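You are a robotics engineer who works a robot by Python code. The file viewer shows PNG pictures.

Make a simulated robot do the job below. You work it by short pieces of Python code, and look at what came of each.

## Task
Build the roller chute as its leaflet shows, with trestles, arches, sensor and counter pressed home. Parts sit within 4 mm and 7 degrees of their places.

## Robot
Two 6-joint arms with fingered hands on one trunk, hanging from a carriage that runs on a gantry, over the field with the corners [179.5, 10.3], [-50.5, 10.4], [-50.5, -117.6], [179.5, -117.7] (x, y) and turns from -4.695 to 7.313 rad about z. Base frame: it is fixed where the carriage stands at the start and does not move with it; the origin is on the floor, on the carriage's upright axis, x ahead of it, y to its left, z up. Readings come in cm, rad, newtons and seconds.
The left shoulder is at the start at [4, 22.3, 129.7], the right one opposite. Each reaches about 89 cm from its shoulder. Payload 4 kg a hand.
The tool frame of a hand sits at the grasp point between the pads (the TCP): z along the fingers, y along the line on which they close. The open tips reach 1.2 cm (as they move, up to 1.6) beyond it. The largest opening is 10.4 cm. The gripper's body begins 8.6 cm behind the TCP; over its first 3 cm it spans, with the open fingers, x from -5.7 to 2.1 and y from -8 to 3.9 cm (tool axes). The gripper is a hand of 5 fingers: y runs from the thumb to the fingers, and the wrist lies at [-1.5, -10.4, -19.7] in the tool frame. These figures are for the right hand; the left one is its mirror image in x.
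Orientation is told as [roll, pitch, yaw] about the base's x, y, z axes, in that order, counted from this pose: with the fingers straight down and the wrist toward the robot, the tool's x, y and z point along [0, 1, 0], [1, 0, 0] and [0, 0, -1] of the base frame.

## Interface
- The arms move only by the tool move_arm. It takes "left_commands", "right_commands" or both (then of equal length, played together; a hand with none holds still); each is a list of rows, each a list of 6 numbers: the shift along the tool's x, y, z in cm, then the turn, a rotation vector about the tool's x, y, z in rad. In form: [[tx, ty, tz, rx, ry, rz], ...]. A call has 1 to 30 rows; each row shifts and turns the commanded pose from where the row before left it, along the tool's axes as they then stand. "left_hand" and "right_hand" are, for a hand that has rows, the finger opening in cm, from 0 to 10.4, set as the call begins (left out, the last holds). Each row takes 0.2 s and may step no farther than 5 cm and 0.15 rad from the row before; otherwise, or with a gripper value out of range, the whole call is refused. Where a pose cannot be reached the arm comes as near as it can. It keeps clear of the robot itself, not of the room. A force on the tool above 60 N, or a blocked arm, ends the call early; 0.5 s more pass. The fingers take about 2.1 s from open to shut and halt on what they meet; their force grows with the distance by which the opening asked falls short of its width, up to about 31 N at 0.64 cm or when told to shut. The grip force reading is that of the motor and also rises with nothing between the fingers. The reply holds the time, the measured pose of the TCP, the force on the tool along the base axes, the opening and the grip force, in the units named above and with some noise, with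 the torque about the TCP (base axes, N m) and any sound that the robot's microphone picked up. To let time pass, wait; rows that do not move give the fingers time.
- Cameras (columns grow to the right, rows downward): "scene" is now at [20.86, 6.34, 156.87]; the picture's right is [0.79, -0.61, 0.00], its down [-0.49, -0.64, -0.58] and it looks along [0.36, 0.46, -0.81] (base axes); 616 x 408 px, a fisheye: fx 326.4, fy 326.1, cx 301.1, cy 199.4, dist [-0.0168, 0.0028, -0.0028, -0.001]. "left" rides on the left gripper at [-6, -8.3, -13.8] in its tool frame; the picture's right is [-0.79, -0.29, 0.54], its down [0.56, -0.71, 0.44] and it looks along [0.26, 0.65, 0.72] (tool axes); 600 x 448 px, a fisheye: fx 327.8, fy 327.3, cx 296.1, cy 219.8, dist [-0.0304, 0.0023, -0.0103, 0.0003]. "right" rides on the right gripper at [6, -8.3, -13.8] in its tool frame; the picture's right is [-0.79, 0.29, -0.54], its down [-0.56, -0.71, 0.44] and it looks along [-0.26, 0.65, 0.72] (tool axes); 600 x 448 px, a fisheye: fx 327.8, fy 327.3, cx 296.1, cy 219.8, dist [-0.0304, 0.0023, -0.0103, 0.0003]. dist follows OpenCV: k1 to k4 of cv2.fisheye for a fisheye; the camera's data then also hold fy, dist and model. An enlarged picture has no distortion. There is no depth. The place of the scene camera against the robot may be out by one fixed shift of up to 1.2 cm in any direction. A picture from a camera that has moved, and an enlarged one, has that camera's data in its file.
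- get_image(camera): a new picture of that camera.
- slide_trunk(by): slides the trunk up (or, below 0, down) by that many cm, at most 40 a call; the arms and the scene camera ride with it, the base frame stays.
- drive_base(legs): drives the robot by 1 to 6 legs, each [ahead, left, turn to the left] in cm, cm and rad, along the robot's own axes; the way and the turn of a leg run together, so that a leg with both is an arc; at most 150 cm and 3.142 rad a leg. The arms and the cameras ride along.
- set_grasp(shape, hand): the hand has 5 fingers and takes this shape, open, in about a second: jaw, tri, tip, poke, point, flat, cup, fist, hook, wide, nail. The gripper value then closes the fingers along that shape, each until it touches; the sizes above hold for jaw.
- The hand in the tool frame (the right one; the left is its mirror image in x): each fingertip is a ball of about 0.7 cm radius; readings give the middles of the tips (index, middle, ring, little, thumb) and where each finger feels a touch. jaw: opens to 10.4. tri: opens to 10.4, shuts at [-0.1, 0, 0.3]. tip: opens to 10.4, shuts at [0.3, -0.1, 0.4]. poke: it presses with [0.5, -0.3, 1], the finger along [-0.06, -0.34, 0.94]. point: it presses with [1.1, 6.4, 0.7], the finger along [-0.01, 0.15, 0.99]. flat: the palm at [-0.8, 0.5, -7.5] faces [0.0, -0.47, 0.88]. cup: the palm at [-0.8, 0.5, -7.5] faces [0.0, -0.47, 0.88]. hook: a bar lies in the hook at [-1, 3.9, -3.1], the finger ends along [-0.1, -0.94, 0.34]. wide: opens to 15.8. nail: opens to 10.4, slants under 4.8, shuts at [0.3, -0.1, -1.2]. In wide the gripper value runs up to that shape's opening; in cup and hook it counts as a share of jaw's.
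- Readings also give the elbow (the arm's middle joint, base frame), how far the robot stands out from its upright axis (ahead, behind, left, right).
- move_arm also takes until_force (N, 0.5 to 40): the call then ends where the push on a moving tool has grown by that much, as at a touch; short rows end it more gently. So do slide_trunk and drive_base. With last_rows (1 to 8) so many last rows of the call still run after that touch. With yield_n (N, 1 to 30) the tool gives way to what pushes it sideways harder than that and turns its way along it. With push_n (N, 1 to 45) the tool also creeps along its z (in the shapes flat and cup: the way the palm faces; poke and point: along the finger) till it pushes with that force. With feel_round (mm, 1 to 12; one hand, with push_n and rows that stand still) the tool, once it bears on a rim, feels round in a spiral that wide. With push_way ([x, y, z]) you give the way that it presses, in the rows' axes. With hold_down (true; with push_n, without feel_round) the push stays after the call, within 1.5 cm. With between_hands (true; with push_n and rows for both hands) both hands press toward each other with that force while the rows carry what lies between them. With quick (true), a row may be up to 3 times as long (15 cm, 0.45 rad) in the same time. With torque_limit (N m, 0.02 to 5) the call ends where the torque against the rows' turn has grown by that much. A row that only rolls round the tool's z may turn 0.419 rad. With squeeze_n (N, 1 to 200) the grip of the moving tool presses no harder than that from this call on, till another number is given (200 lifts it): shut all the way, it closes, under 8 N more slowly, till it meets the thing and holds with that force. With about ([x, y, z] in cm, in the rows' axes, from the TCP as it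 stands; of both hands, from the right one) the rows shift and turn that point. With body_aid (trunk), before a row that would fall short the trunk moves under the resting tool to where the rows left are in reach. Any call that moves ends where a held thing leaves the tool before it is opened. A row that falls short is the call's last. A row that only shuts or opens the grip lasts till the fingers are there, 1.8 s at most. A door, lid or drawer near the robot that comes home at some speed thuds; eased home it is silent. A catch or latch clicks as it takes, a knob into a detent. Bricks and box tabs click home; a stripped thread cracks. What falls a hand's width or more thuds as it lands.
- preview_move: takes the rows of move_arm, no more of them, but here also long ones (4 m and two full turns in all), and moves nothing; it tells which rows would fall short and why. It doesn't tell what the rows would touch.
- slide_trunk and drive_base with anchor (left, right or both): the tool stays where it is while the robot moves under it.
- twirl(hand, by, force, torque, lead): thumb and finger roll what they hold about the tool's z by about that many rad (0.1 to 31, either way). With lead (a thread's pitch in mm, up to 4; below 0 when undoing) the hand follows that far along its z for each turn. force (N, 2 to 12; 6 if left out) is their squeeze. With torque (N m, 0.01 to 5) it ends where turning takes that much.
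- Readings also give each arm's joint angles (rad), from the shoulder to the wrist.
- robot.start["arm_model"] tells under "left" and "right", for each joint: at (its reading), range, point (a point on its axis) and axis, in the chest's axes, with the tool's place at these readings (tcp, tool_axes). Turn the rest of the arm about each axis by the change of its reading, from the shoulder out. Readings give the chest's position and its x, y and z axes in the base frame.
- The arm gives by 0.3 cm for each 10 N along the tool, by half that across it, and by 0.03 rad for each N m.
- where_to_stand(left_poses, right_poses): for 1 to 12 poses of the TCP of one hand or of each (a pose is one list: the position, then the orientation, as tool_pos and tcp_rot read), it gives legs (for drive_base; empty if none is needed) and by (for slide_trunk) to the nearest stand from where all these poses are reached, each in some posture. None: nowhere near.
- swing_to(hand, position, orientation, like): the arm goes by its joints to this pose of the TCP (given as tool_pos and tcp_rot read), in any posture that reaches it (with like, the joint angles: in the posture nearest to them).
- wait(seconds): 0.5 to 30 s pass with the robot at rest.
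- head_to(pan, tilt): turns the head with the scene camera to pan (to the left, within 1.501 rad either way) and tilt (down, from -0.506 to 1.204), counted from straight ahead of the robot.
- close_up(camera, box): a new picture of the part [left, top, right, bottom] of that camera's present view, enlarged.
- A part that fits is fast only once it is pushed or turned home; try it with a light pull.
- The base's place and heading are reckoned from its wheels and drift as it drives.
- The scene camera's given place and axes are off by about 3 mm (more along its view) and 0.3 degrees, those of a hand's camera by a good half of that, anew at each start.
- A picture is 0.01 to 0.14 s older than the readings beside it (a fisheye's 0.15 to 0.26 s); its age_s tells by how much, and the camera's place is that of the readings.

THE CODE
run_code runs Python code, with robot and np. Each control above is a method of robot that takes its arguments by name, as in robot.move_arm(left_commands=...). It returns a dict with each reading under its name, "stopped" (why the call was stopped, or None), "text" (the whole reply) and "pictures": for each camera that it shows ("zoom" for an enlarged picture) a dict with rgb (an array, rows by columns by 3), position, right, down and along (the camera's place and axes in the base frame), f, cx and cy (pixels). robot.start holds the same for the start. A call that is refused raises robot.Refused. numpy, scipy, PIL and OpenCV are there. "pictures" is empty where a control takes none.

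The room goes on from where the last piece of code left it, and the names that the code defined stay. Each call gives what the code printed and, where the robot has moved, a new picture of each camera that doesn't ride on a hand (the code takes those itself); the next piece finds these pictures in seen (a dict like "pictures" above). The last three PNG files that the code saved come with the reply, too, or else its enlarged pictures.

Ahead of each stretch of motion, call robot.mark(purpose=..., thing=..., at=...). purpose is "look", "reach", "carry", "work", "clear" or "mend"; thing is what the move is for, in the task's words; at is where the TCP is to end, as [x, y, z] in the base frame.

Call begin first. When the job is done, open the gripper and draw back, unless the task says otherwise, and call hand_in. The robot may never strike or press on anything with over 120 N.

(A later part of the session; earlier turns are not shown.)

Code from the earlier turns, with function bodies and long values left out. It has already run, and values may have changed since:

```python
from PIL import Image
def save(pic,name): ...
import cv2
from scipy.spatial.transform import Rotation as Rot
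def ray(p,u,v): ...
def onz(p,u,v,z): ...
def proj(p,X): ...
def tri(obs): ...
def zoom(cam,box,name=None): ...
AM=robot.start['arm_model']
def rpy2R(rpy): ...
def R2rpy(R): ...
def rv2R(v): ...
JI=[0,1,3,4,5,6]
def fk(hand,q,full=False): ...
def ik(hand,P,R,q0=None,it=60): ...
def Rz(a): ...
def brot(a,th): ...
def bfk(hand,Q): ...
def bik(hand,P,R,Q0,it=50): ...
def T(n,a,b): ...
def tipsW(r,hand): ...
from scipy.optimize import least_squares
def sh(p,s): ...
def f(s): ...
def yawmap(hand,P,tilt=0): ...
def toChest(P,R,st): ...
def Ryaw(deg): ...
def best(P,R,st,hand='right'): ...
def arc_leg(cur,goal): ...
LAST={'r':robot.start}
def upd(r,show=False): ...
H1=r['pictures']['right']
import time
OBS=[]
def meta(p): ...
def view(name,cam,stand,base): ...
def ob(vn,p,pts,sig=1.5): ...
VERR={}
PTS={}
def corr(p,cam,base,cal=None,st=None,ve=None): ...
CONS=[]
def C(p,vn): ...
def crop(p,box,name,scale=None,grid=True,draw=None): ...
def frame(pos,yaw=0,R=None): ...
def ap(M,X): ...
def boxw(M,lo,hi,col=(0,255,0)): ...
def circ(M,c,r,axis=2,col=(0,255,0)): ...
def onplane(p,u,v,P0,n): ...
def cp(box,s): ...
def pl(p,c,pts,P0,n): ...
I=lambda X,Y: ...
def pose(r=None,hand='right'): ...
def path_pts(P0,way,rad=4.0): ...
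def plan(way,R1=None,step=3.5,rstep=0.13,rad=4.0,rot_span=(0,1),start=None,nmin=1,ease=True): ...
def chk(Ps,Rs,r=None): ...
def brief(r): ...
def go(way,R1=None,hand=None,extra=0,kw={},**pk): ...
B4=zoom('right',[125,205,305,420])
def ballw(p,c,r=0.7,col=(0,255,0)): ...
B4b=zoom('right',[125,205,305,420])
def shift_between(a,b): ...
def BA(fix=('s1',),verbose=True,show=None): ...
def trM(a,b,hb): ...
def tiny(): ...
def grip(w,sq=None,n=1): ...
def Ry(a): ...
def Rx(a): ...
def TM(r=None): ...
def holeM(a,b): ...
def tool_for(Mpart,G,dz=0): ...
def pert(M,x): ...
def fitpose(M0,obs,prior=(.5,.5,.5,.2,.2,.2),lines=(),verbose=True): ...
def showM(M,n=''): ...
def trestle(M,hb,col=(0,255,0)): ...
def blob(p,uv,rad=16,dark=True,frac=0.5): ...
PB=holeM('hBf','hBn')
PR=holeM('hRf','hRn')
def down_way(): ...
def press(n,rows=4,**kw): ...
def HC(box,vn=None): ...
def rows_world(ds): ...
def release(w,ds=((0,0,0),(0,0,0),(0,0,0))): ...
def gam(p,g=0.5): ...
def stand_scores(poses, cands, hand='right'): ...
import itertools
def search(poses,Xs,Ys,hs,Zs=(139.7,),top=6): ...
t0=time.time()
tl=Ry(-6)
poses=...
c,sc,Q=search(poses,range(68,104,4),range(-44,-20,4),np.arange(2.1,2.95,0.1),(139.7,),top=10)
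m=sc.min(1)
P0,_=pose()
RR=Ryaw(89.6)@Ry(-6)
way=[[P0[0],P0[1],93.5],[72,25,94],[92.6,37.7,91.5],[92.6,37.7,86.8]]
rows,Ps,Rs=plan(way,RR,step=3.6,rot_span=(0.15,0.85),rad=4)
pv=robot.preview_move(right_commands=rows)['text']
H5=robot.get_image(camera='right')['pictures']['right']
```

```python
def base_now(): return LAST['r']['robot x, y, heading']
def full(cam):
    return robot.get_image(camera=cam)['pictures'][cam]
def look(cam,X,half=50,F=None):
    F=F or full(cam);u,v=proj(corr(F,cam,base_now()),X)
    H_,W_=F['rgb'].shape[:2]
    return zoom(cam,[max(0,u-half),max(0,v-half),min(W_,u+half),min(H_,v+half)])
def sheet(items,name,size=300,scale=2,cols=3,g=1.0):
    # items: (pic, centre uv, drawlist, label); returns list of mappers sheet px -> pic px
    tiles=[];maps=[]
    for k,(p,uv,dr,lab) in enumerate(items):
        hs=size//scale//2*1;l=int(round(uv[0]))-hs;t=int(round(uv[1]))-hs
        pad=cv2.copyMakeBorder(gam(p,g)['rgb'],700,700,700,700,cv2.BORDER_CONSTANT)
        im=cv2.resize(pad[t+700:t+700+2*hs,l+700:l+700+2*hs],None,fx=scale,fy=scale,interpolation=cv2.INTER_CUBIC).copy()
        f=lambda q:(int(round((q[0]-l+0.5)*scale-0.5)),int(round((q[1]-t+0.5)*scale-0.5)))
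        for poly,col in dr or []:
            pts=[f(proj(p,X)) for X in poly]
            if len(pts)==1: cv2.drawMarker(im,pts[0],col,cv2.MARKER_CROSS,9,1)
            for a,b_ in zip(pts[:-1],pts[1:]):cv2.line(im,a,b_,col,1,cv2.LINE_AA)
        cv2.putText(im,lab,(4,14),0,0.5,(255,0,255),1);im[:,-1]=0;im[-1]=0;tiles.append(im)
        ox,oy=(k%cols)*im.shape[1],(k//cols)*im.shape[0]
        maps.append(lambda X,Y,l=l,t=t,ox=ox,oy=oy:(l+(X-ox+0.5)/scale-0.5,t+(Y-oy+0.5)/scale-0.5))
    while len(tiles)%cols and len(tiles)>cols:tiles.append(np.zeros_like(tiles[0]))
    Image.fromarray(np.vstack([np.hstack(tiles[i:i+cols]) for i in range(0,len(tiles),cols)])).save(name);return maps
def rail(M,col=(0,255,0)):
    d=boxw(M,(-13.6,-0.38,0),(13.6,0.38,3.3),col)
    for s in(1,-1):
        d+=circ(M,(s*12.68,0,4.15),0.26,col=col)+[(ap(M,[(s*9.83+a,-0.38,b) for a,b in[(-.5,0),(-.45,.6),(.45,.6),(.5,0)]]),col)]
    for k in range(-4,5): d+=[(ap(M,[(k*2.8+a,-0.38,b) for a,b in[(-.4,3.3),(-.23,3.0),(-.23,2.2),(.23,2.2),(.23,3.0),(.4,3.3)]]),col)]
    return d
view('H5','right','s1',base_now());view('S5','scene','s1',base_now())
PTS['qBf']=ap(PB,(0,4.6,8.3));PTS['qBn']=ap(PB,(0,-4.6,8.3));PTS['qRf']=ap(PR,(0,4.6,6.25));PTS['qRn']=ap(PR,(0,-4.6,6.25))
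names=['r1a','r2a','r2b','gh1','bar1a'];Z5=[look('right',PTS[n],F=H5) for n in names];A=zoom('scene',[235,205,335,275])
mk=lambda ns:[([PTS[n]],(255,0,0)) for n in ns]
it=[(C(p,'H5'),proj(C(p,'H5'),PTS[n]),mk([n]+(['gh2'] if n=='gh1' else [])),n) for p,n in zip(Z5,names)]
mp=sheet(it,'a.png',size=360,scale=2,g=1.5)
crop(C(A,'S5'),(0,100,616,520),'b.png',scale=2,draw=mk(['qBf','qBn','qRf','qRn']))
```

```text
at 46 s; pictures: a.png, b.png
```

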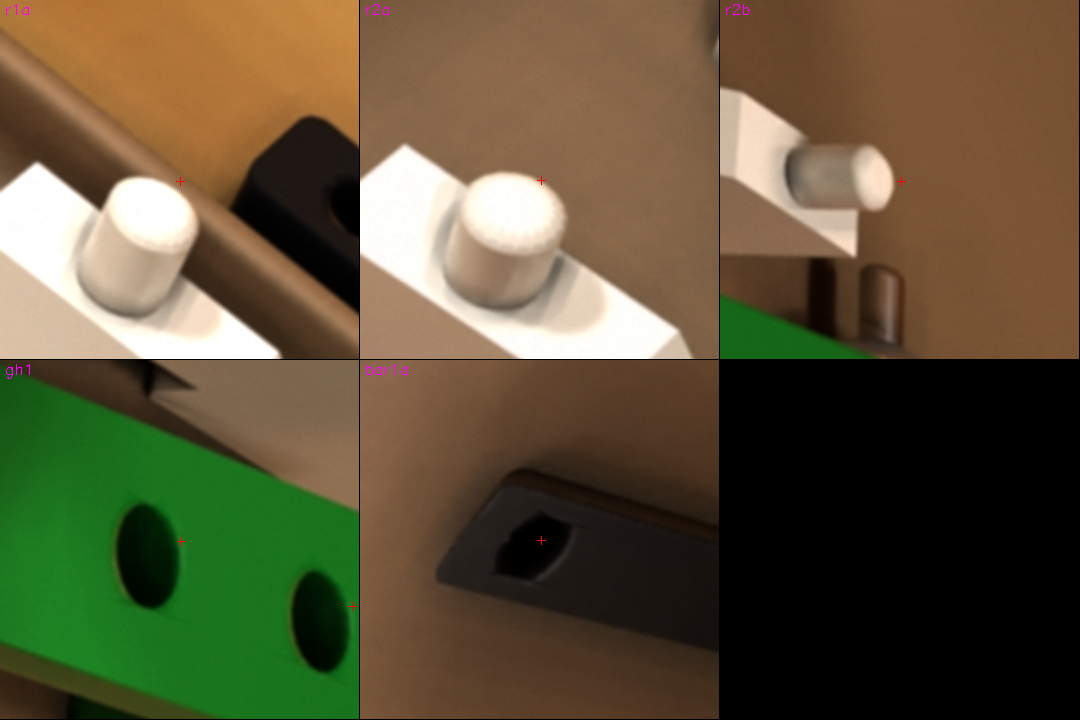

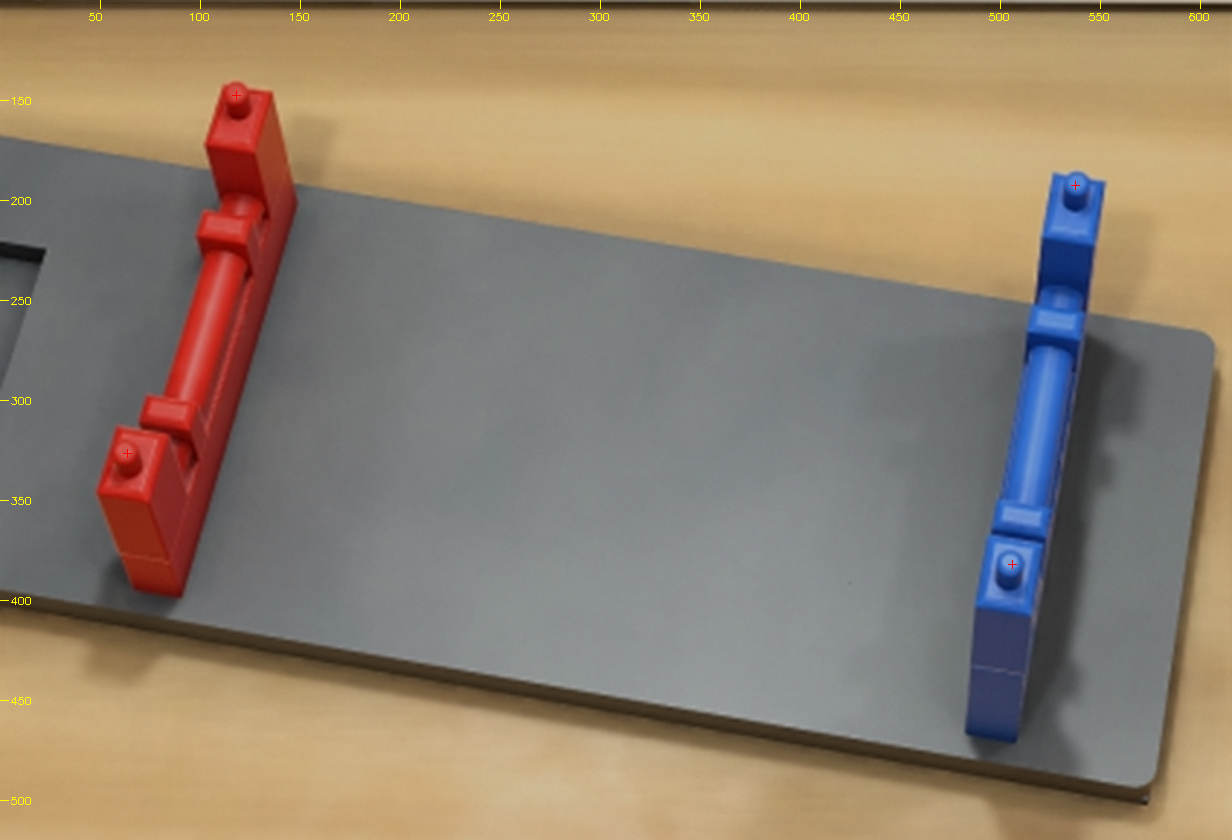

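```python
ob('H5',Z5[0],dict(r1a=mp[0](153,210)),3);ob('H5',Z5[1],dict(r2a=mp[1](514,208)),3);ob('H5',Z5[2],dict(r2b=mp[2](877,177)),3)
ob('H5',Z5[3],dict(gh1=mp[3](147,555),gh2=mp[3](320,622)),3);ob('H5',Z5[4],dict(bar1a=mp[4](534,548)),3)
CONS.append(lambda P:np.array([P['r2a'][2]-P['r2b'][2],P['r2a'][2]-P['r1a'][2],P['gh1'][2]-P['gh2'][2],P['gh1'][2]-P['yh1'][2],P['yh1'][2]-P['yh2'][2]])/0.03)
BA()
print({k:np.round(v*[1,1,1,100,100,100],2) for k,v in VERR.items()})
def railM(a,b):
    v=b-a;c=(a+b)/2;Rm=Rz(np.arctan2(v[1],v[0]))@rv2R(np.array([0,-np.arctan2(v[2],np.hypot(v[0],v[1])),0]));return frame(c-Rm[:,2]*4.15,R=Rm)
ML=railM(PTS['r2a'],PTS['r2b']);showM(ML)
B=zoom('right',[75,110,300,335]);crop(C(B,'H5'),(0,0,600,600),'a.png',scale=2,draw=rail(ML))
```

```text
{'scene': array([-0.0452,  0.0242,  0.1263, -0.0067, -0.0026,  0.0045,  0.054 , -0.1528, -0.2645]), 'left': array([-0.0381, -0.0171, -0.1071,  0.0022, -0.0006,  0.0006]), 'right': array([-0.0775, -0.0226, -0.3968,  0.0002,  0.001 ,  0.004 ])} {'s0': array([ 0.1197,  0.1314, -0.0013])}
rms 0.4911634667746893
  big L0 pBf [-2.28  0.4 ]
bar1a [86.29 25.63 81.5 ]
bar1b [111.7   25.47  81.5 ]
gh1 [99.37 34.05 85.57]
gh2 [101.18  34.27  85.57]
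hBf [63.97 20.11 81.35]
hBn [63.08 14.18 81.35]
hRf [44.66 23.05 81.35]
hRn [43.75 17.1  81.35]
pBf [81.46 17.31 89.63]
pBn [81.42  8.13 89.7 ]
pRf [86.46 17.32 87.57]
pRn [86.42  8.12 87.63]
r1a [81.33 42.72 84.4 ]
r2a [81.32 37.71 84.4 ]
r2b [106.79  37.6   84.41]
t3a [63.19 12.01 82.86]
t3b [62.03 12.1  82.91]
t3c [63.09 11.99 86.99]
t3d [62.99 11.99 90.24]
t3e [61.83 12.17 90.27]
t3f [62.52 12.7  91.29]
teal [73.77 10.18 82.34]
yh1 [99.93 17.5  85.56]
yh2 [100.28  15.75  85.56]
{'H1': array([-0.01,  0.  , -0.02, -0.02,  0.01,  0.09]), 'L0': array([ 0.  ,  0.  ,  0.  ,  0.  , -0.02, -0.01]), 'S0': array([-0.  , -0.  ,  0.  ,  0.  , -0.02,  0.01]), 'S1': array([-0.  ,  0.01, -0.  ,  0.01,  0.05, -0.  ]), 'H2': array([ 0.01,  0.  ,  0.01,  0.03, -0.  , -1.32]), 'S2': array([ 0.  , -0.  ,  0.  , -0.02, -0.04, -0.02]), 'H3': array([-0.01, -0.02, -0.  , -0.04,  0.02,  0.04]), 'S3': array([-0.  , -0.  , -0.  , -0.02,  0.02,  0.01]), 'H5': array([ 0.  ,  0.01,  0.01,  0.03, -0.01, -0.01])}
 [94.05 37.66 80.26] rpy [ 0.   -0.01 -0.25]
at 46 s; pictures: a.png
```

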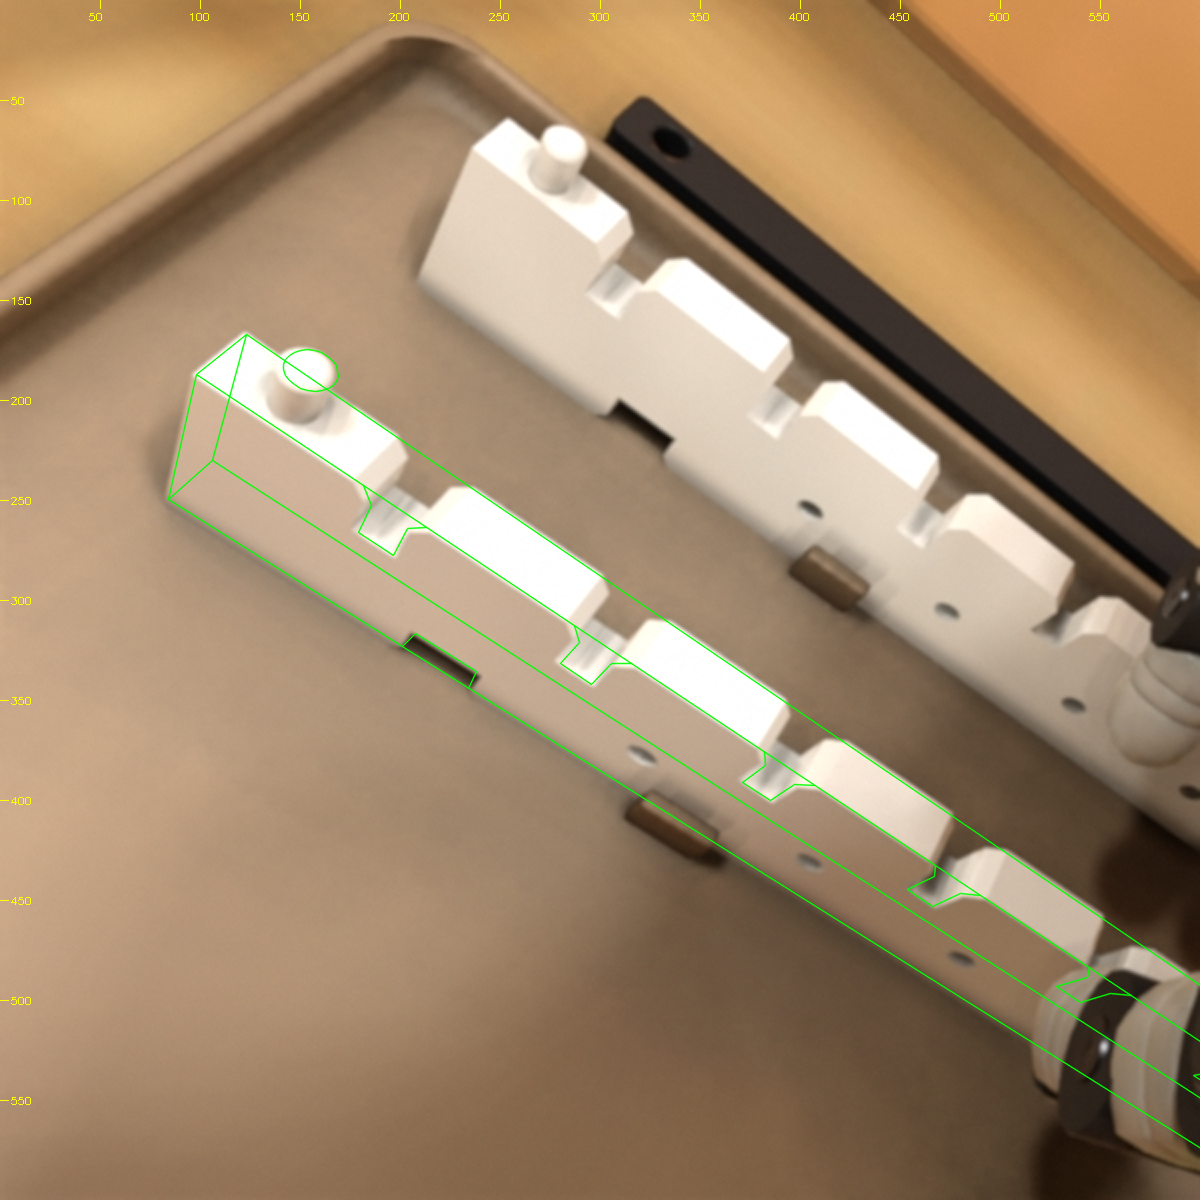

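```python
def camInTool(p,P,rpy):
    R=rpy2R(rpy);A_=np.array([p['right'],p['down'],p['along']]).T
    return R.T@(np.array(p['position'])-P),R.T@A_
ref=None
r=LAST['r']
for n,p,P,rpy in [('H1',H1,[77.12,20.07,118.69],[0,0.001,2.102]),('H2',B4,[81.43,13.02,91.9],np.radians([-0.17,-0.34,-179.97])),('H2b',B4b,[81.43,13.02,91.92],np.radians([-0.11,-0.34,179.97])),('H3',[o[1] for o in OBS if o[0]=='H3'][0],[63.57,17.11,86.46],np.radians([-13.81,0.17,171.6])),('H5',H5,r['right_tool_pos'],r['right_tcp_rot'])]:
    t,A_=camInTool(p,np.array(P),rpy)
    if ref is None:ref=A_
    print(n,t,np.degrees(Rot.from_matrix(A_@ref.T).as_rotvec()))
def fkW(r):
    c=np.array(r['chest position']);Rc=np.array(r['chest axes']).T;p,R=fk('right',np.array(r['right_joint angles']));return c+Rc@p,Rc@R
p,R=fkW(r);print(p,np.degrees(R2rpy(R)),r['right_tool_pos'],np.degrees(r['right_tcp_rot']))
print(r['text']);print(robot.get_image(camera='right')['text']);tiny()
```

```text
H1 [  6.23  -8.36 -13.93] [0. 0. 0.]
H2 [  6.18  -8.2  -13.85] [-0.05  0.03 -0.1 ]
H2b [  6.19  -8.19 -13.86] [ 0.    0.05 -0.06]
H3 [  6.19  -8.26 -13.83] [-0.01  0.09  0.05]
H5 [  6.12  -8.36 -13.89] [0.02 0.08 0.04]
[92.46 37.65 86.58] [-5.57  0.27 89.72] [92.61, 37.57, 86.43] [-5.61  0.4  89.78]
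t: 46.4
left_tool_pos: [14.89, -19.02, 121.84]
left_tcp_rot: [0.001, 0.001, 2.101]
left_contact_force: [-0.5, -0.1, -0.3]
left_torque: [0.0, -0.02, 0.01]
left_width: 10.37
left_finger_force: 0.0
left_shape: jaw
left_fingertips: [[-1.11, 5.84, 0.31], [1.0, 5.9, 0.43], [3.08, 5.9, 0.01], [5.51, 5.42, -1.82], [0.01, -5.97, 0.18]]
left_joint angles: [0.433, 0.595, 0.0, 2.349, 0.648, -2.002, 0.449]
left_elbow: [22.87, -46.39, 115.24]
right_tool_pos: [92.61, 37.57, 86.43]
right_tcp_rot: [-0.098, 0.007, 1.567]
right_contact_force: [0.1, 0.6, 0.4]
right_torque: [0.02, 0.01, -0.03]
right_width: 2.9
right_finger_force: 0.0
right_shape: tri
right_fingertips: [[0.76, 2.17, 0.25], [-1.02, 2.06, 0.42], [-2.63, -0.63, -5.54], [-4.24, -0.91, -6.24], [-0.05, -2.21, 0.29]]
right_joint angles: [0.522, 0.475, 0.0, 0.737, 0.141, -0.728, 0.298]
right_elbow: [90.04, -3.32, 114.53]
right joints allow a turn about the tool's z of: [0.698, -0.524]
trunk travel left (down, up): [-73.0, 7.0]
robot x, y, heading: [68.05, -41.6, 2.104]
stands out: [61.1, 9.4, 49.2, 66.7]
chest position: [68.31, -41.4, 139.71]
chest axes: [[-0.5062, 0.8624, -0.0001], [-0.8624, -0.5062, 0.0001], [0.0, 0.0001, 1.0]]
head pan, tilt: [-0.497, 0.998]
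taken
at 46 s; pictures: t.png
```

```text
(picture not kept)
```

```python
robot.mark(purpose='reach',thing='side rail',at=[92.6,37.66,82.25])
r=go([[92.6,37.64,82.25]],Ryaw(89.75)@Ry(-5.6),step=1.5,kw=dict(until_force=5))
assert not r['stopped']
r=grip(0)
G=np.linalg.inv(TM())@ML
B=HC([75,110,330,365]);crop(B,(0,0,600,600),'a.png',scale=1,draw=rail(ML))
```

```text
t 48.7 pos [92.53 37.53 82.3 ] rpy [-5.5  -0.34 89.32] F [0.0, -0.1, -0.2] T [0.0, 0.01, 0.02] w 2.9 grip 0.1 stop None
   | right joints allow a turn about the tool's z of: [0.0, 0.0]
t 50.6 pos [92.52 37.56 82.31] rpy [-5.5  -0.34 89.32] F [-0.7, 1.6, 0.4] T [0.06, -0.01, 0.02] w 0.29 grip 30.8 stop None
   | right_mean force: [-0.36, 0.58, 0.26]
   | right_touch: [[0.63, 0.59, 0.47], [-1.03, 0.65, 0.42], -, -, [-0.1, -0.25, 0.17]]
   | right joints allow a turn about the tool's z of: [0.0, 0.0]
tips [[0.61, 1.05, 0.39], [-0.97, 0.92, 0.45], [-2.65, -0.69, -6.09], [-4.2, -1.07, -6.57], [-0.09, -0.75, 0.27]]
at 51 s; pictures: scene, a.png
```

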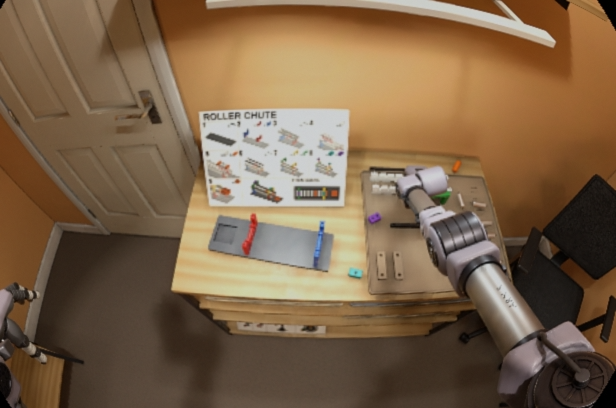

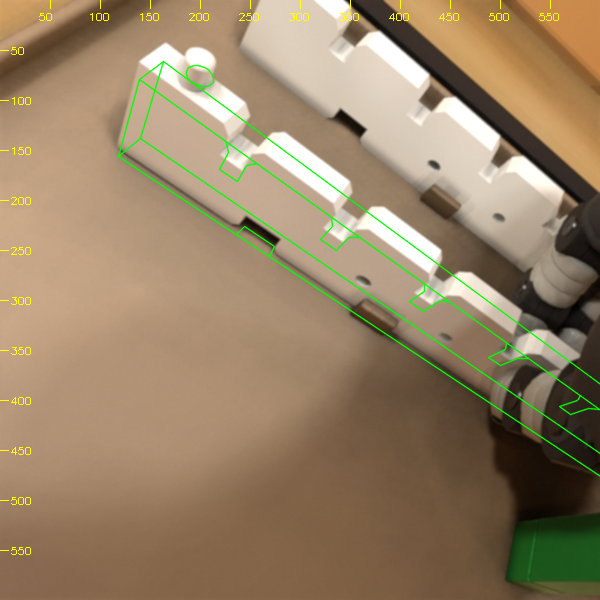

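```python
def plateM():
    b=(PTS['hBf']+PTS['hBn'])/2;a=(PTS['hRf']+PTS['hRn'])/2;v=b-a;print('span',np.linalg.norm(v));return frame((a+b)/2,np.arctan2(v[1],v[0]))
PF=plateM();showM(PF)
SL=np.arctan2(2.05,19.55)
def RF(PF,side,dy=0): return PF@frame([0,side*3.22+dy,3.28],R=rv2R(np.array([0,-SL,0])))
def stM(b): return frame([b[0],b[1],0],b[2])
def drive_to(goal):
    r=upd(robot.drive_base(legs=[arc_leg(base_now(),goal)]));brief(r);print('base',r['robot x, y, heading'],r['chest position']);return r
def before_drive(P,R,goal):
    M=stM(base_now())@np.linalg.inv(stM(goal))@frame(P,R=R);return M[:3,3],M[:3,:3]
goal=[70,-38,2.47]
P,R=tool_for(RF(PF,1),G,6.5);print(P,np.degrees(R2rpy(R)))
P1,R1=before_drive(P,R,goal);print(P1,np.degrees(R2rpy(R1)))
P0,_=pose()
way=[P0+[0,0,8.5],P1]
rows,Ps,Rs=plan(way,R1,step=2.5,rot_span=(0.3,1),rad=4);print(len(rows),chk(Ps,Rs))
for p_,R_ in zip(Ps,Rs):print(ap(frame(p_,R=R_)@G,[(-13.6,0,0),(0,0,0),(13.6,0,0)]).ravel())
pv=robot.preview_move(right_commands=rows)['text'];print(pv);tiny()
```

```text
span 19.542779693108084
 [53.86 18.61 81.35] rpy [ 0.    0.   -8.63]
[52.61 21.95 93.01] [-11.48  -0.39  80.97]
[73.27 20.61 93.01] [-11.48  -0.39  60.  ]
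15 {'margin': np.float64(0.0), 'err': np.float64(32.25), 'dq': np.float64(2.8), 'q': array([0.33, 0.24, 0.  , 1.59, 2.72, 1.69, 3.  ])}
[ 80.45  37.72  81.46  94.05  37.66  81.46 107.65  37.6   81.47]
[ 80.45  37.72  83.88  94.05  37.66  83.88 107.65  37.6   83.88]
[ 80.31  37.59  86.28  93.91  37.53  86.28 107.51  37.48  86.28]
[ 79.34  36.74  88.26  92.94  36.68  88.26 106.54  36.62  88.26]
[ 77.67  35.52  89.01  91.26  35.16  89.07 104.86  34.79  89.13]
[ 75.93  34.57  89.1   89.48  33.48  89.31 103.03  32.38  89.52]
[ 74.22  33.62  89.17  87.69  31.79  89.53 101.16  29.97  89.89]
[72.54 32.65 89.25 85.89 30.11 89.75 99.25 27.57 90.26]
[70.91 31.68 89.32 84.09 28.43 89.98 97.28 25.17 90.64]
[69.3  30.7  89.39 82.29 26.74 90.2  95.28 22.79 91.01]
[67.73 29.71 89.47 80.48 25.06 90.43 93.23 20.42 91.39]
[66.2  28.7  89.55 78.66 23.38 90.66 91.13 18.06 91.77]
[64.69 27.67 89.62 76.84 21.7  90.88 88.99 15.72 92.14]
[63.59 26.9  89.68 75.47 20.43 91.05 87.36 13.97 92.42]
[63.07 26.53 89.71 74.83 19.85 91.13 86.59 13.16 92.55]
every row is in reach
right fingertips at the last pose, as now bent (base frame): [[73.4, 21.9, 92.5], [74.7, 21.1, 92.9], [74.1, 19.4, 99.5], [75.2, 18.4, 100.3], [73.1, 20.1, 92.9]]
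at 51 s; pictures: scene, t.png
```

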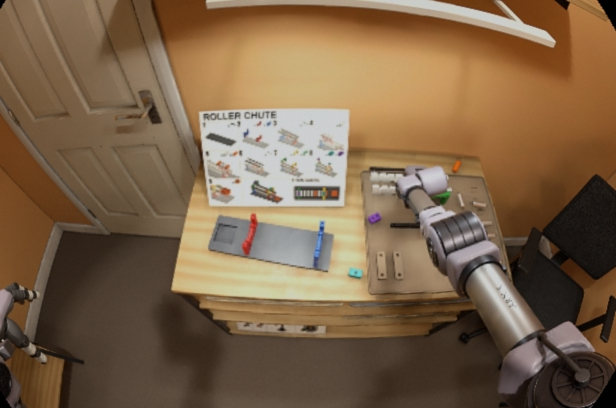

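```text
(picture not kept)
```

```python
print(LAST['r']['right_joint angles'])
def ik(hand,P,R,q0=None,it=150):
    m=AM[hand];q=np.array(m['at'] if q0 is None else q0,float);lo=np.array(m['range'])[:,0];hi=np.array(m['range'])[:,1]
    for _ in range(it):
        p,r,pts,axs=fk(hand,q,True)
        e=np.r_[(P-p),30*Rot.from_matrix(R@r.T).as_rotvec()]
        if np.linalg.norm(e)<0.01:break
        J=np.r_[np.cross(axs,p-pts).T,30*axs.T]
        dq=np.linalg.solve(J.T@J+1.0*np.eye(6),J.T@e);s=np.abs(dq).max()
        if s>0.1:dq*=0.1/s
        q[JI]+=dq;q=np.clip(q,lo,hi)
    return q,np.linalg.norm(e),np.minimum(q-lo,hi-q)[JI].min()
def trace(Ps,Rs,r=None):
    r=r or LAST['r'];c=np.array(r['chest position']);Rc=np.array(r['chest axes']).T;q=np.array(r['right_joint angles'])
    for p,R in zip(Ps,Rs):
        q,e,mg=ik('right',Rc.T@(p-c),Rc.T@R,q);print(p,q,round(e,2))
P,R=tool_for(RF(PF,1),G,8.3);P1,R1=before_drive(P,R,goal)
way=[P0+[0,0,9],P1]
rows,Ps,Rs=plan(way,R1,step=2.5,rot_span=(0.3,1),rad=4);trace(Ps,Rs);tiny()
```

```text
[0.787, 0.422, 0.0, 0.134, 0.063, -0.36, 0.243]
[92.52 37.56 83.55] [0.84 0.68 0.   0.65 2.86 1.42 2.89] 34.61
[92.52 37.56 86.02] [0.56 0.69 0.   0.74 2.86 0.87 3.  ] 30.23
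[92.44 37.49 88.48] [0.53 0.72 0.   0.88 2.86 1.   3.  ] 31.42
[91.63 36.77 90.65] [0.5  0.74 0.   1.03 2.86 1.14 3.  ] 32.33
[89.99 35.33 91.74] [0.47 0.73 0.   1.14 2.86 1.24 3.  ] 32.12
[88.15 33.72 92.1 ] [0.45 0.69 0.   1.21 2.86 1.32 3.  ] 30.93
[86.32 32.1  92.44] [0.44 0.65 0.   1.27 2.86 1.38 3.  ] 29.79
[84.48 30.48 92.77] [0.42 0.61 0.   1.33 2.86 1.45 3.  ] 28.8
[82.64 28.86 93.11] [0.4  0.56 0.   1.38 2.86 1.5  3.  ] 28.0
[80.81 27.25 93.44] [0.39 0.51 0.   1.44 2.86 1.55 3.  ] 27.47
[78.97 25.63 93.78] [0.37 0.46 0.   1.49 2.86 1.59 3.  ] 27.29
[77.13 24.01 94.11] [0.35 0.4  0.   1.55 2.86 1.63 3.  ] 27.51
[75.29 22.39 94.44] [0.34 0.33 0.   1.6  2.84 1.67 3.  ] 28.13
[73.92 21.18 94.7 ] [0.34 0.27 0.   1.63 2.76 1.72 3.  ] 28.5
[73.27 20.61 94.81] [0.34 0.25 0.   1.64 2.73 1.74 3.  ] 28.64
at 51 s; pictures: t.png
```

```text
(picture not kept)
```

```python
for q4 in [0.035,0.134,0.2,0.3,0.4,0.5]:
    q=np.array([0.787,0.422,0,q4,0.063,-0.36,0.243]);_,_,pts,_=fk('right',q,True);print(q4,np.linalg.norm(pts[4]-pts[1]).round(2),end='; ')
robot.mark(purpose='carry',thing='side rail',at=[52.6,21.9,86.5])
rows,Ps,Rs=plan([P0+[0,0,4]],step=0.9);print(robot.preview_move(right_commands=rows)['text'])
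r=upd(robot.move_arm(right_commands=rows));brief(r);print(r['right_joint angles']);tiny()
```

```text
0.035 65.7; 0.134 65.88; 0.2 65.91; 0.3 65.83; 0.4 65.58; 0.5 65.17; every row is in reach
right fingertips at the last pose, as now bent (base frame): [[92.0, 38.7, 85.9], [93.6, 38.7, 86.1], [94.5, 36.9, 92.7], [96.0, 36.6, 93.3], [92.6, 37.0, 86.2]]
t 52.2 pos [92.49 37.77 86.5 ] rpy [-5.5  -0.34 89.21] F [-0.3, 0.0, -0.8] T [-0.03, 0.02, 0.02] w 0.26 grip 31.3 stop None
   | right_touch: [[0.65, 0.53, 0.39], [-1.05, 0.63, 0.41], -, -, [-0.11, -0.16, 0.18]]
   | right joints allow a turn about the tool's z of: [0.698, -0.524]
[0.522, 0.469, 0.0, 0.728, 0.122, -0.712, 0.319]
at 52 s; pictures: scene, t.png
```

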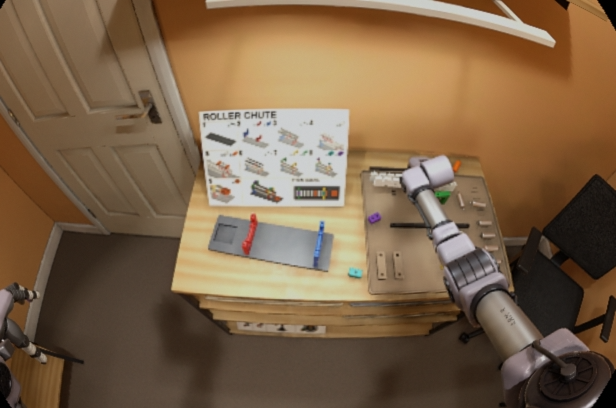

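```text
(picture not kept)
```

```python
P0,_=pose()
r=go([P0+[0,0,5],P1],R1,step=2.8,rot_span=(0.2,1),rad=4)
r=drive_to(goal)
H6=full('right');save(H6,'a.png')
```

```text
t 55.2 pos [73.35 20.41 94.64] rpy [-11.69  -0.11  60.5 ] F [0.0, 0.0, -0.2] T [0.01, 0.0, -0.02] w 0.22 grip 31.0 stop None
   | right_touch: [[0.71, 0.58, 0.37], [-1.03, 0.5, 0.41], -, -, [0.03, -0.31, 0.26]]
   | right joints allow a turn about the tool's z of: [1.047, -2.793]
t 57.0 pos [52.98 21.68 94.69] rpy [-11.8   -0.23  81.3 ] F [-0.8, 0.1, -0.6] T [-0.03, 0.02, -0.01] w 0.2 grip 31.4 stop None
   | right_touch: [[0.73, 0.53, 0.34], [-0.98, 0.56, 0.41], -, -, [-0.04, -0.32, 0.21]]
base [70.41, -38.21, 2.462] [70.4, -37.8, 139.72]
at 57 s; pictures: scene, a.png
```

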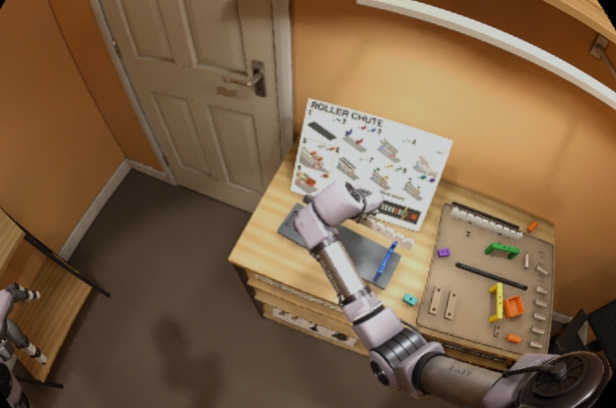

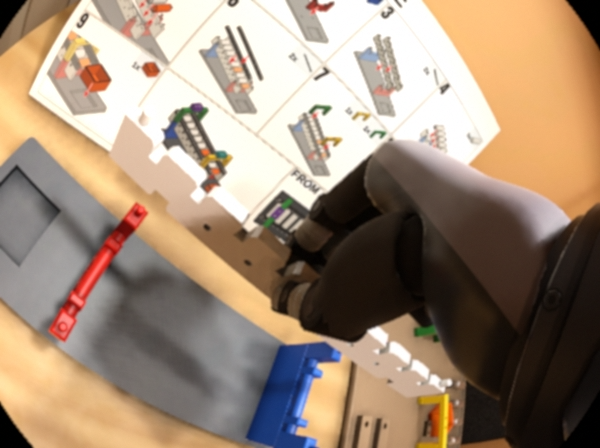

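```python
from scipy.ndimage import map_coordinates
def BX(lo,hi,M=None,fit=True): return dict(lo=np.array(lo,float),hi=np.array(hi,float),M=np.eye(4) if M is None else M,fit=fit)
def m_trestle(hb,M):
    b=[BX((-.58,-5.24,0),(.58,5.24,hb),M)]
    for s in(1,-1):
        a,c=sorted((s*3.69,s*5.24));b.append(BX((-.58,a,hb),(.58,c,hb+3.3),M))
        a,c=sorted((s*2.07,s*2.75));b.append(BX((-.58,a,hb),(.58,c,hb+1.6),M,False))
        b.append(BX((-.28,s*4.6-.28,hb+3.3),(.28,s*4.6+.28,hb+4.3),M,False))
    b.append(BX((-.4,-3.7,hb),(.4,3.7,hb+.85),M,False));return b
def m_rail(M=None):
    b=[BX((-13.6,-.39,0),(13.6,.39,2.2),M)]
    e=[-13.6]+[x for k in range(-4,5) for x in(k*2.8-.42,k*2.8+.42)]+[13.6]
    for a,c in zip(e[::2],e[1::2]):b.append(BX((a,-.39,2.2),(c,.39,3.3),M))
    for s in(1,-1):b.append(BX((s*12.72-.26,-.26,3.3),(s*12.72+.26,.26,4.2),M,False))
    return b
TB=frame([9.775,0,0]);TR=frame([-9.775,0,0])
m_plate=lambda:[BX((-21.8,-5.82,-.9),(13.7,5.82,0),None,False)]+m_trestle(4.1,TB)+m_trestle(2.05,TR)
HANDMASK=np.array([(272,318),(268,285),(285,245),(300,200),(335,165),(375,135),(420,135),(600,195),(600,448),(490,448),(485,375),(420,345),(375,345),(345,372),(290,345)],np.int32)
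def hits(o,X,boxes,eps=0.03):
    out=np.zeros(len(X),bool)
    for Mw,b in boxes:
        Mi=np.linalg.inv(Mw@b['M']);o2=ap(Mi,o);d=ap(Mi,X)-o2;d=np.where(np.abs(d)<1e-9,1e-9,d)
        t1=(b['lo']+eps-o2)/d;t2=(b['hi']-eps-o2)/d;tn=np.minimum(t1,t2).max(1);tf=np.maximum(t1,t2).min(1)
        out|=(tn<tf)&(tn<1)&(tf>0)
    return out
def inside(X,boxes,eps):
    out=np.zeros(len(X),bool)
    for Mw,b in boxes:
        x=ap(np.linalg.inv(Mw@b['M']),X);out|=((x>b['lo']-eps)&(x<b['hi']+eps)).all(1)
    return out
def projN(p,X):
    d=X-p['position'];c=np.c_[d@p['right'],d@p['down'],d@p['along']]
    if p.get('model')=='fisheye':
        r=np.hypot(c[:,0],c[:,1]);t=np.arctan2(r,c[:,2]);k=p['dist'];td=t*(1+k[0]*t**2+k[1]*t**4+k[2]*t**6+k[3]*t**8);xy=c[:,:2]/r[:,None]*td[:,None]
    else: xy=c[:,:2]/np.maximum(c[:,2:],1e-3)
    return np.c_[p['cx']+p['f']*xy[:,0],p['cy']+p.get('fy',p['f'])*xy[:,1]]
def samples(M,model,o,others=(),ds=0.25):
    oc=ap(np.linalg.inv(M),o);X=[];D=[];allb=[(M,b) for b in model]+list(others)
    for b in model:
        if not b['fit']:continue
        ob_=ap(np.linalg.inv(b['M']),oc);lo,hi=b['lo'],b['hi'];rest=[(M,c) for c in model if c is not b]
        for ax in range(3):
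            i,j=[k for k in range(3) if k!=ax]
            for si in(0,1):
                for sj in(0,1):
                    vi=(ob_[i]>hi[i]) if si else (ob_[i]<lo[i]);vj=(ob_[j]>hi[j]) if sj else (ob_[j]<lo[j])
                    if vi==vj:continue
                    L=hi[ax]-lo[ax];n=max(1,int((L-0.3)/ds));P=np.zeros((n,3));P[:,ax]=lo[ax]+0.15+(np.arange(n)+.5)*(L-0.3)/n;P[:,i]=(lo,hi)[si][i];P[:,j]=(lo,hi)[sj][j]
                    P=ap(b['M'],P);k=~inside(ap(M,P),rest,0.02);X.append(P[k]);D.append(np.tile(b['M'][:3,ax],(k.sum(),1)))
    X=np.vstack(X);D=np.vstack(D);W=ap(M,X);k=~hits(o,W,allb)
    far=o+(W-o)*1.15;k&=~hits(o,far,[(M,b) for b in model if b['hi'][2]>0.01],0.06)
    return X[k],D[k]
def prep(p):
    if 'blur' not in p:p['blur']=cv2.GaussianBlur(np.sqrt(p['rgb'].astype(np.float32)/255)*255,(0,0),1.0)
    return p['blur']
def edgefit(M0,model,pics,prior=(.5,.5,.2,.01,.01,.03),others=(),hand=None,ws=(0.45,0.25,0.12,0.08),thr=2.0,verbose=True,extra=(),sampler=None):
    x=np.zeros(6);prior=np.array(prior,float)
    for w in ws:
        M=pert(M0,x);meas=[]
        for p in pics:
            X,D=(sampler or samples)(M,model,p['position'],others);W=ap(M,X);uv=projN(p,W);t=projN(p,W+0.05*D@M[:3,:3].T)-uv;t/=np.linalg.norm(t,axis=1,keepdims=True)+1e-9;nr=np.c_[-t[:,1],t[:,0]]
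            H_,W_=p['rgb'].shape[:2];k=(uv[:,0]>8)&(uv[:,0]<W_-8)&(uv[:,1]>8)&(uv[:,1]<H_-8)
            if hand is not None and np.linalg.norm(hand['position']-p['position'])<1:
                k&=np.array([cv2.pointPolygonTest(HANDMASK,(float(a),float(b)),False)<0 for a,b in projN(hand,W)])
            X,uv,nr,t,W=X[k],uv[k],nr[k],t[k],W[k]
            if not len(X):continue
            ppc=p['f']/((W-p['position'])@p['along']);s=np.linspace(-1,1,41);off=s[None]*np.maximum(w*ppc,2.5)[:,None];im=prep(p)
            def at(dn):
                return sum(np.stack([map_coordinates(im[...,c],[uv[:,1,None]+(off+dn)*nr[:,1,None]+dt*t[:,1,None],uv[:,0,None]+(off+dn)*nr[:,0,None]+dt*t[:,0,None]],order=1,mode='nearest') for c in range(3)],-1) for dt in(-2,0,2))/3
            g=np.linalg.norm(at(.75)-at(-.75),axis=-1)/1.5;i=(g*np.exp(-0.5*(s/0.9)**2)).argmax(1);ar=np.arange(len(i));k=(g[ar,i]>thr)&(i>0)&(i<40)
            meas.append((p,X[k],(uv+off[ar,i,None]*nr)[k],nr[k],ppc[k]))
        def res(x):
            M=pert(M0,x);return np.concatenate([((projN(p,ap(M,X))-q)*nr).sum(1)/ppc/(0.25*w+0.01) for p,X,q,nr,ppc in meas]+[(proj(p,ap(M,X))-np.array(uv))/0.7 for p,X,uv in extra])
        def tot(x):
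            r_=res(x);return np.r_[np.sign(r_)*np.sqrt(np.log1p(r_**2))*0.6,x/prior]
        x=least_squares(tot,x,x_scale=prior).x
    r_=res(x)*(0.25*w+0.01)
    if verbose:print('edgefit n',len(r_),'med',np.median(np.abs(r_)).round(3),'inl',(np.abs(r_)<0.04).mean().round(2),'shift',x[:3],'deg',np.degrees(x[3:]))
    edgefit.meas=meas;return pert(M0,x)
def wire(M,model,p,col=(0,255,0),others=()):
    X,D=samples(M,model,p['position'],others,ds=0.2);W=ap(M,X);Dw=D@M[:3,:3].T
    return [(np.array([w-0.05*d,w+0.05*d]),col) for w,d in zip(W,Dw)]
def panel(items,name,g=1.0):
    ims=[]
    for p,dr in items:
        im=gam(p,g)['rgb'].copy()
        for poly,col in dr:
            q=np.round(projN(p,np.array(poly,float))*8).astype(np.int64)
            if np.abs(q).max()>1e5:continue
            if len(q)==1:cv2.drawMarker(im,tuple(int(v) for v in q[0]//8),col,cv2.MARKER_CROSS,9,1)
            else:cv2.polylines(im,[q.astype(np.int32)],False,col,1,cv2.LINE_AA,3)
        ims.append(im[:600,:600] if im.shape[0]>=600 else cv2.copyMakeBorder(im[:,:600],0,600-im.shape[0],0,0,0))
    Image.fromarray(np.hstack(ims)).save(name)
def SC(box): return corr(zoom('scene',box),'scene',base_now())
Hf=corr(H6,'right',base_now());Z=[HC([30,175,200,345]),HC([225,310,365,448]),HC([95,100,285,290]),HC([345,310,475,440])]
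PF=edgefit(PF,m_plate(),Z[:2],hand=Hf,prior=(.6,.6,.1,.003,.003,.02),ws=(.7,.4,.2,.1));showM(PF)
Mr=edgefit(TM()@G,m_rail(),Z[2:],hand=Hf,prior=(.15,.2,.2,.08,.03,.04),ws=(.6,.4,.2,.1));showM(Mr)
panel([(p,wire(PF,m_plate(),p)) for p in Z[:2]],'a.png');panel([(p,rail(Mr)) for p in Z[2:]],'b.png')
```

```text
edgefit n 126 med 0.014 inl 0.88 shift [-0.04 -0.06  0.08] deg [-0.01  0.01 -0.03]
 [53.82 18.55 81.43] rpy [-0.01  0.01 -8.67]
edgefit n 53 med 0.027 inl 0.66 shift [ 0.08  0.13 -0.02] deg [-6.95 -0.78 -1.52]
 [54.83 21.64 92.81] rpy [-6.94 -7.17 -9.77]
at 57 s; pictures: a.png, b.png
```

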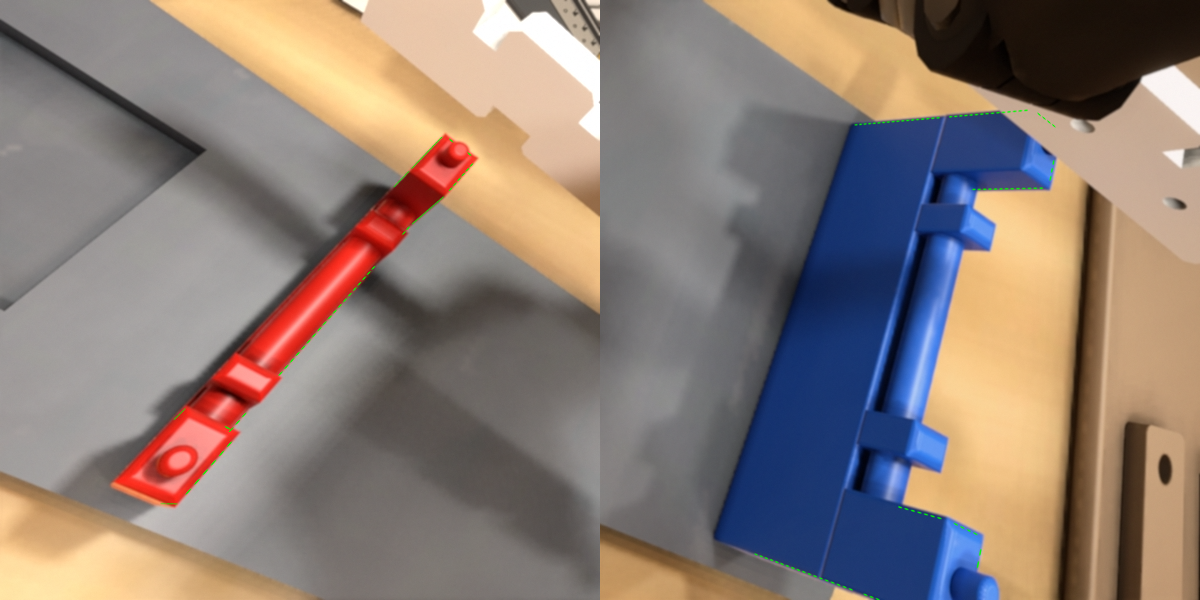

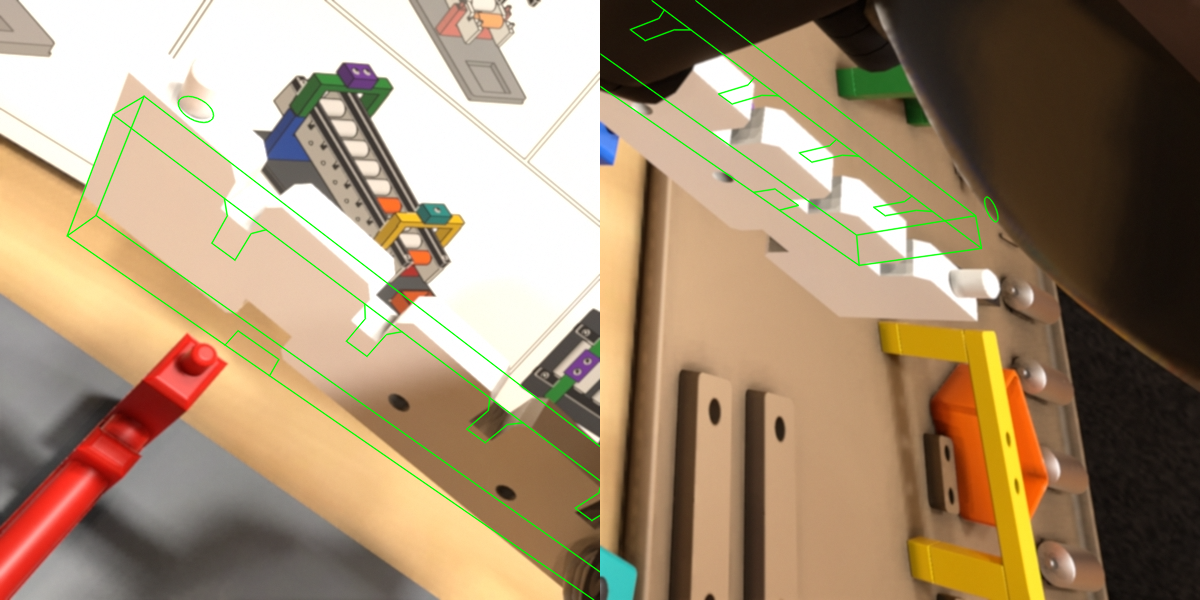

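```python
o=[(Z[2],(-13.6,-.39,3.3),(128,73)),(Z[2],(-13.6,-.39,0),(81,186)),(Z[2],(-10.28,-.39,.6),(246,299)),(Z[2],(-9.38,-.39,.6),(291,336)),(Z[3],(13.6,-.39,0),(239,316)),(Z[3],(13.6,-.39,3.3),(377,320)),(Z[3],(12.72,0,4.15),(391,284))]
Mr=fitpose(TM()@G,o);showM(Mr)
for p,uv in[(Z[2],(399,402)),(Z[2],(505,492)),(Z[3],(124,177))]:
    print(ap(np.linalg.inv(Mr),onplane(p,*uv,ap(Mr,(0,-.39,0)),Mr[:3,1])))
A=SC([355,200,425,270])
panel([(p,rail(Mr)) for p in Z[2:]],'b.png');panel([(A,rail(Mr)+wire(PF,m_plate(),A,(255,255,0)))],'a.png')
print(ap(np.linalg.inv(TM())@Mr,[(0,0,0)]));showM(np.linalg.inv(G)@np.linalg.inv(TM())@Mr,'slip')
```

```text
shift [-0.09 -0.33  0.42] rot deg [-1.56  2.   -4.84] res [-0.2 -2.6  0.4  1.6  1.9  2.2 -2.5 -1.1  3.6 -0.7 -2.3  0.3 -0.2  0.3]
 [54.54 21.22 93.22] rpy [ -1.27  -4.37 -13.18]
[-7.08 -0.39  1.25]
[-4.32 -0.39  1.23]
[ 6.95 -0.39  1.26]
[[-1.28 -0.22  1.77]]
slip [-0.09 -0.33  0.42] rpy [-1.65  1.93 -4.87]
at 57 s; pictures: b.png, a.png
```

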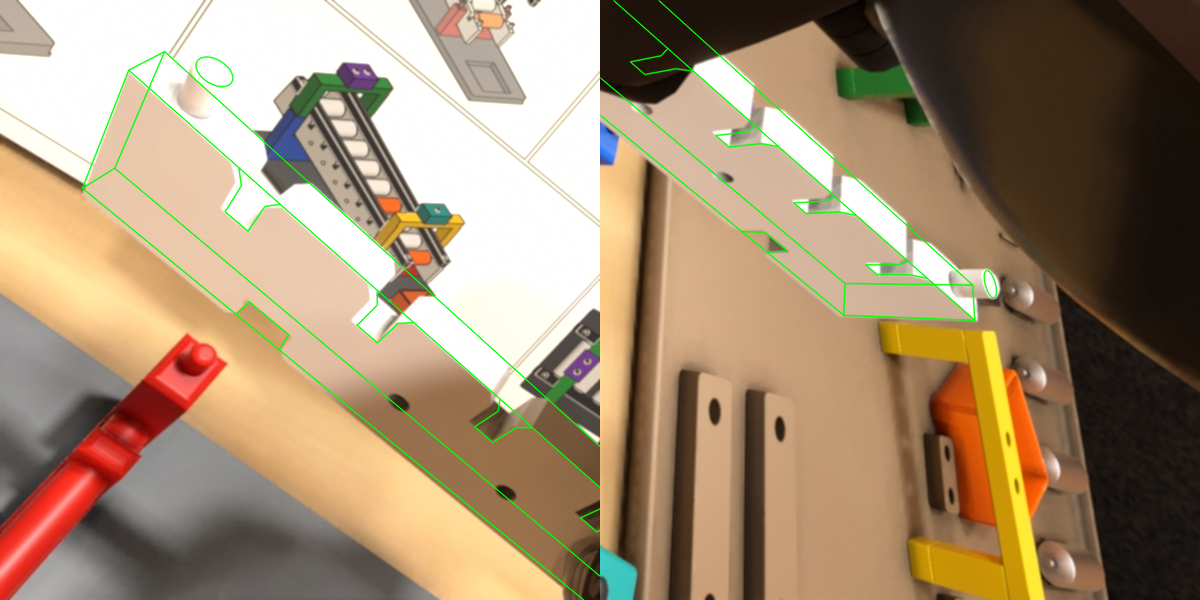

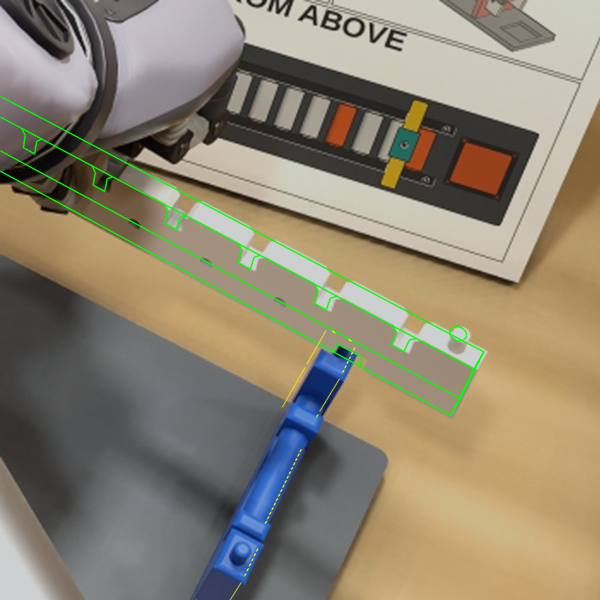

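```python
G=np.linalg.inv(TM())@Mr
P,R=tool_for(RF(PF,1,-0.5),G,2.2);print(P,np.degrees(R2rpy(R)))
r=go([P+[0,0,3.5],P],R,step=1.3,rot_span=(0,0.55),rad=1.5,kw=dict(until_force=4))
Hf=corr(full('right'),'right',base_now())
Z=[HC([60,110,230,280]),HC([300,320,440,448])];A=SC([355,215,425,285])
Mr=TM()@G
panel([(p,rail(Mr)+wire(PF,m_plate(),p,(255,255,0))) for p in Z],'b.png');panel([(A,rail(Mr)+wire(PF,m_plate(),A,(255,255,0)))],'a.png')
```

```text
[52.59 21.55 88.34] [-13.51  -1.35  85.95]
t 60.1 pos [52.46 21.53 88.34] rpy [-13.18  -1.32  86.  ] F [0.3, -0.3, -0.8] T [0.02, -0.02, 0.01] w 0.2 grip 31.1 stop None
   | right_touch: [[0.8, 0.7, 0.39], [-1.04, 0.45, 0.43], -, -, [-0.11, -0.33, 0.23]]
   | right joints allow a turn about the tool's z of: [1.222, -2.793]
at 60 s; pictures: scene, b.png, a.png
```

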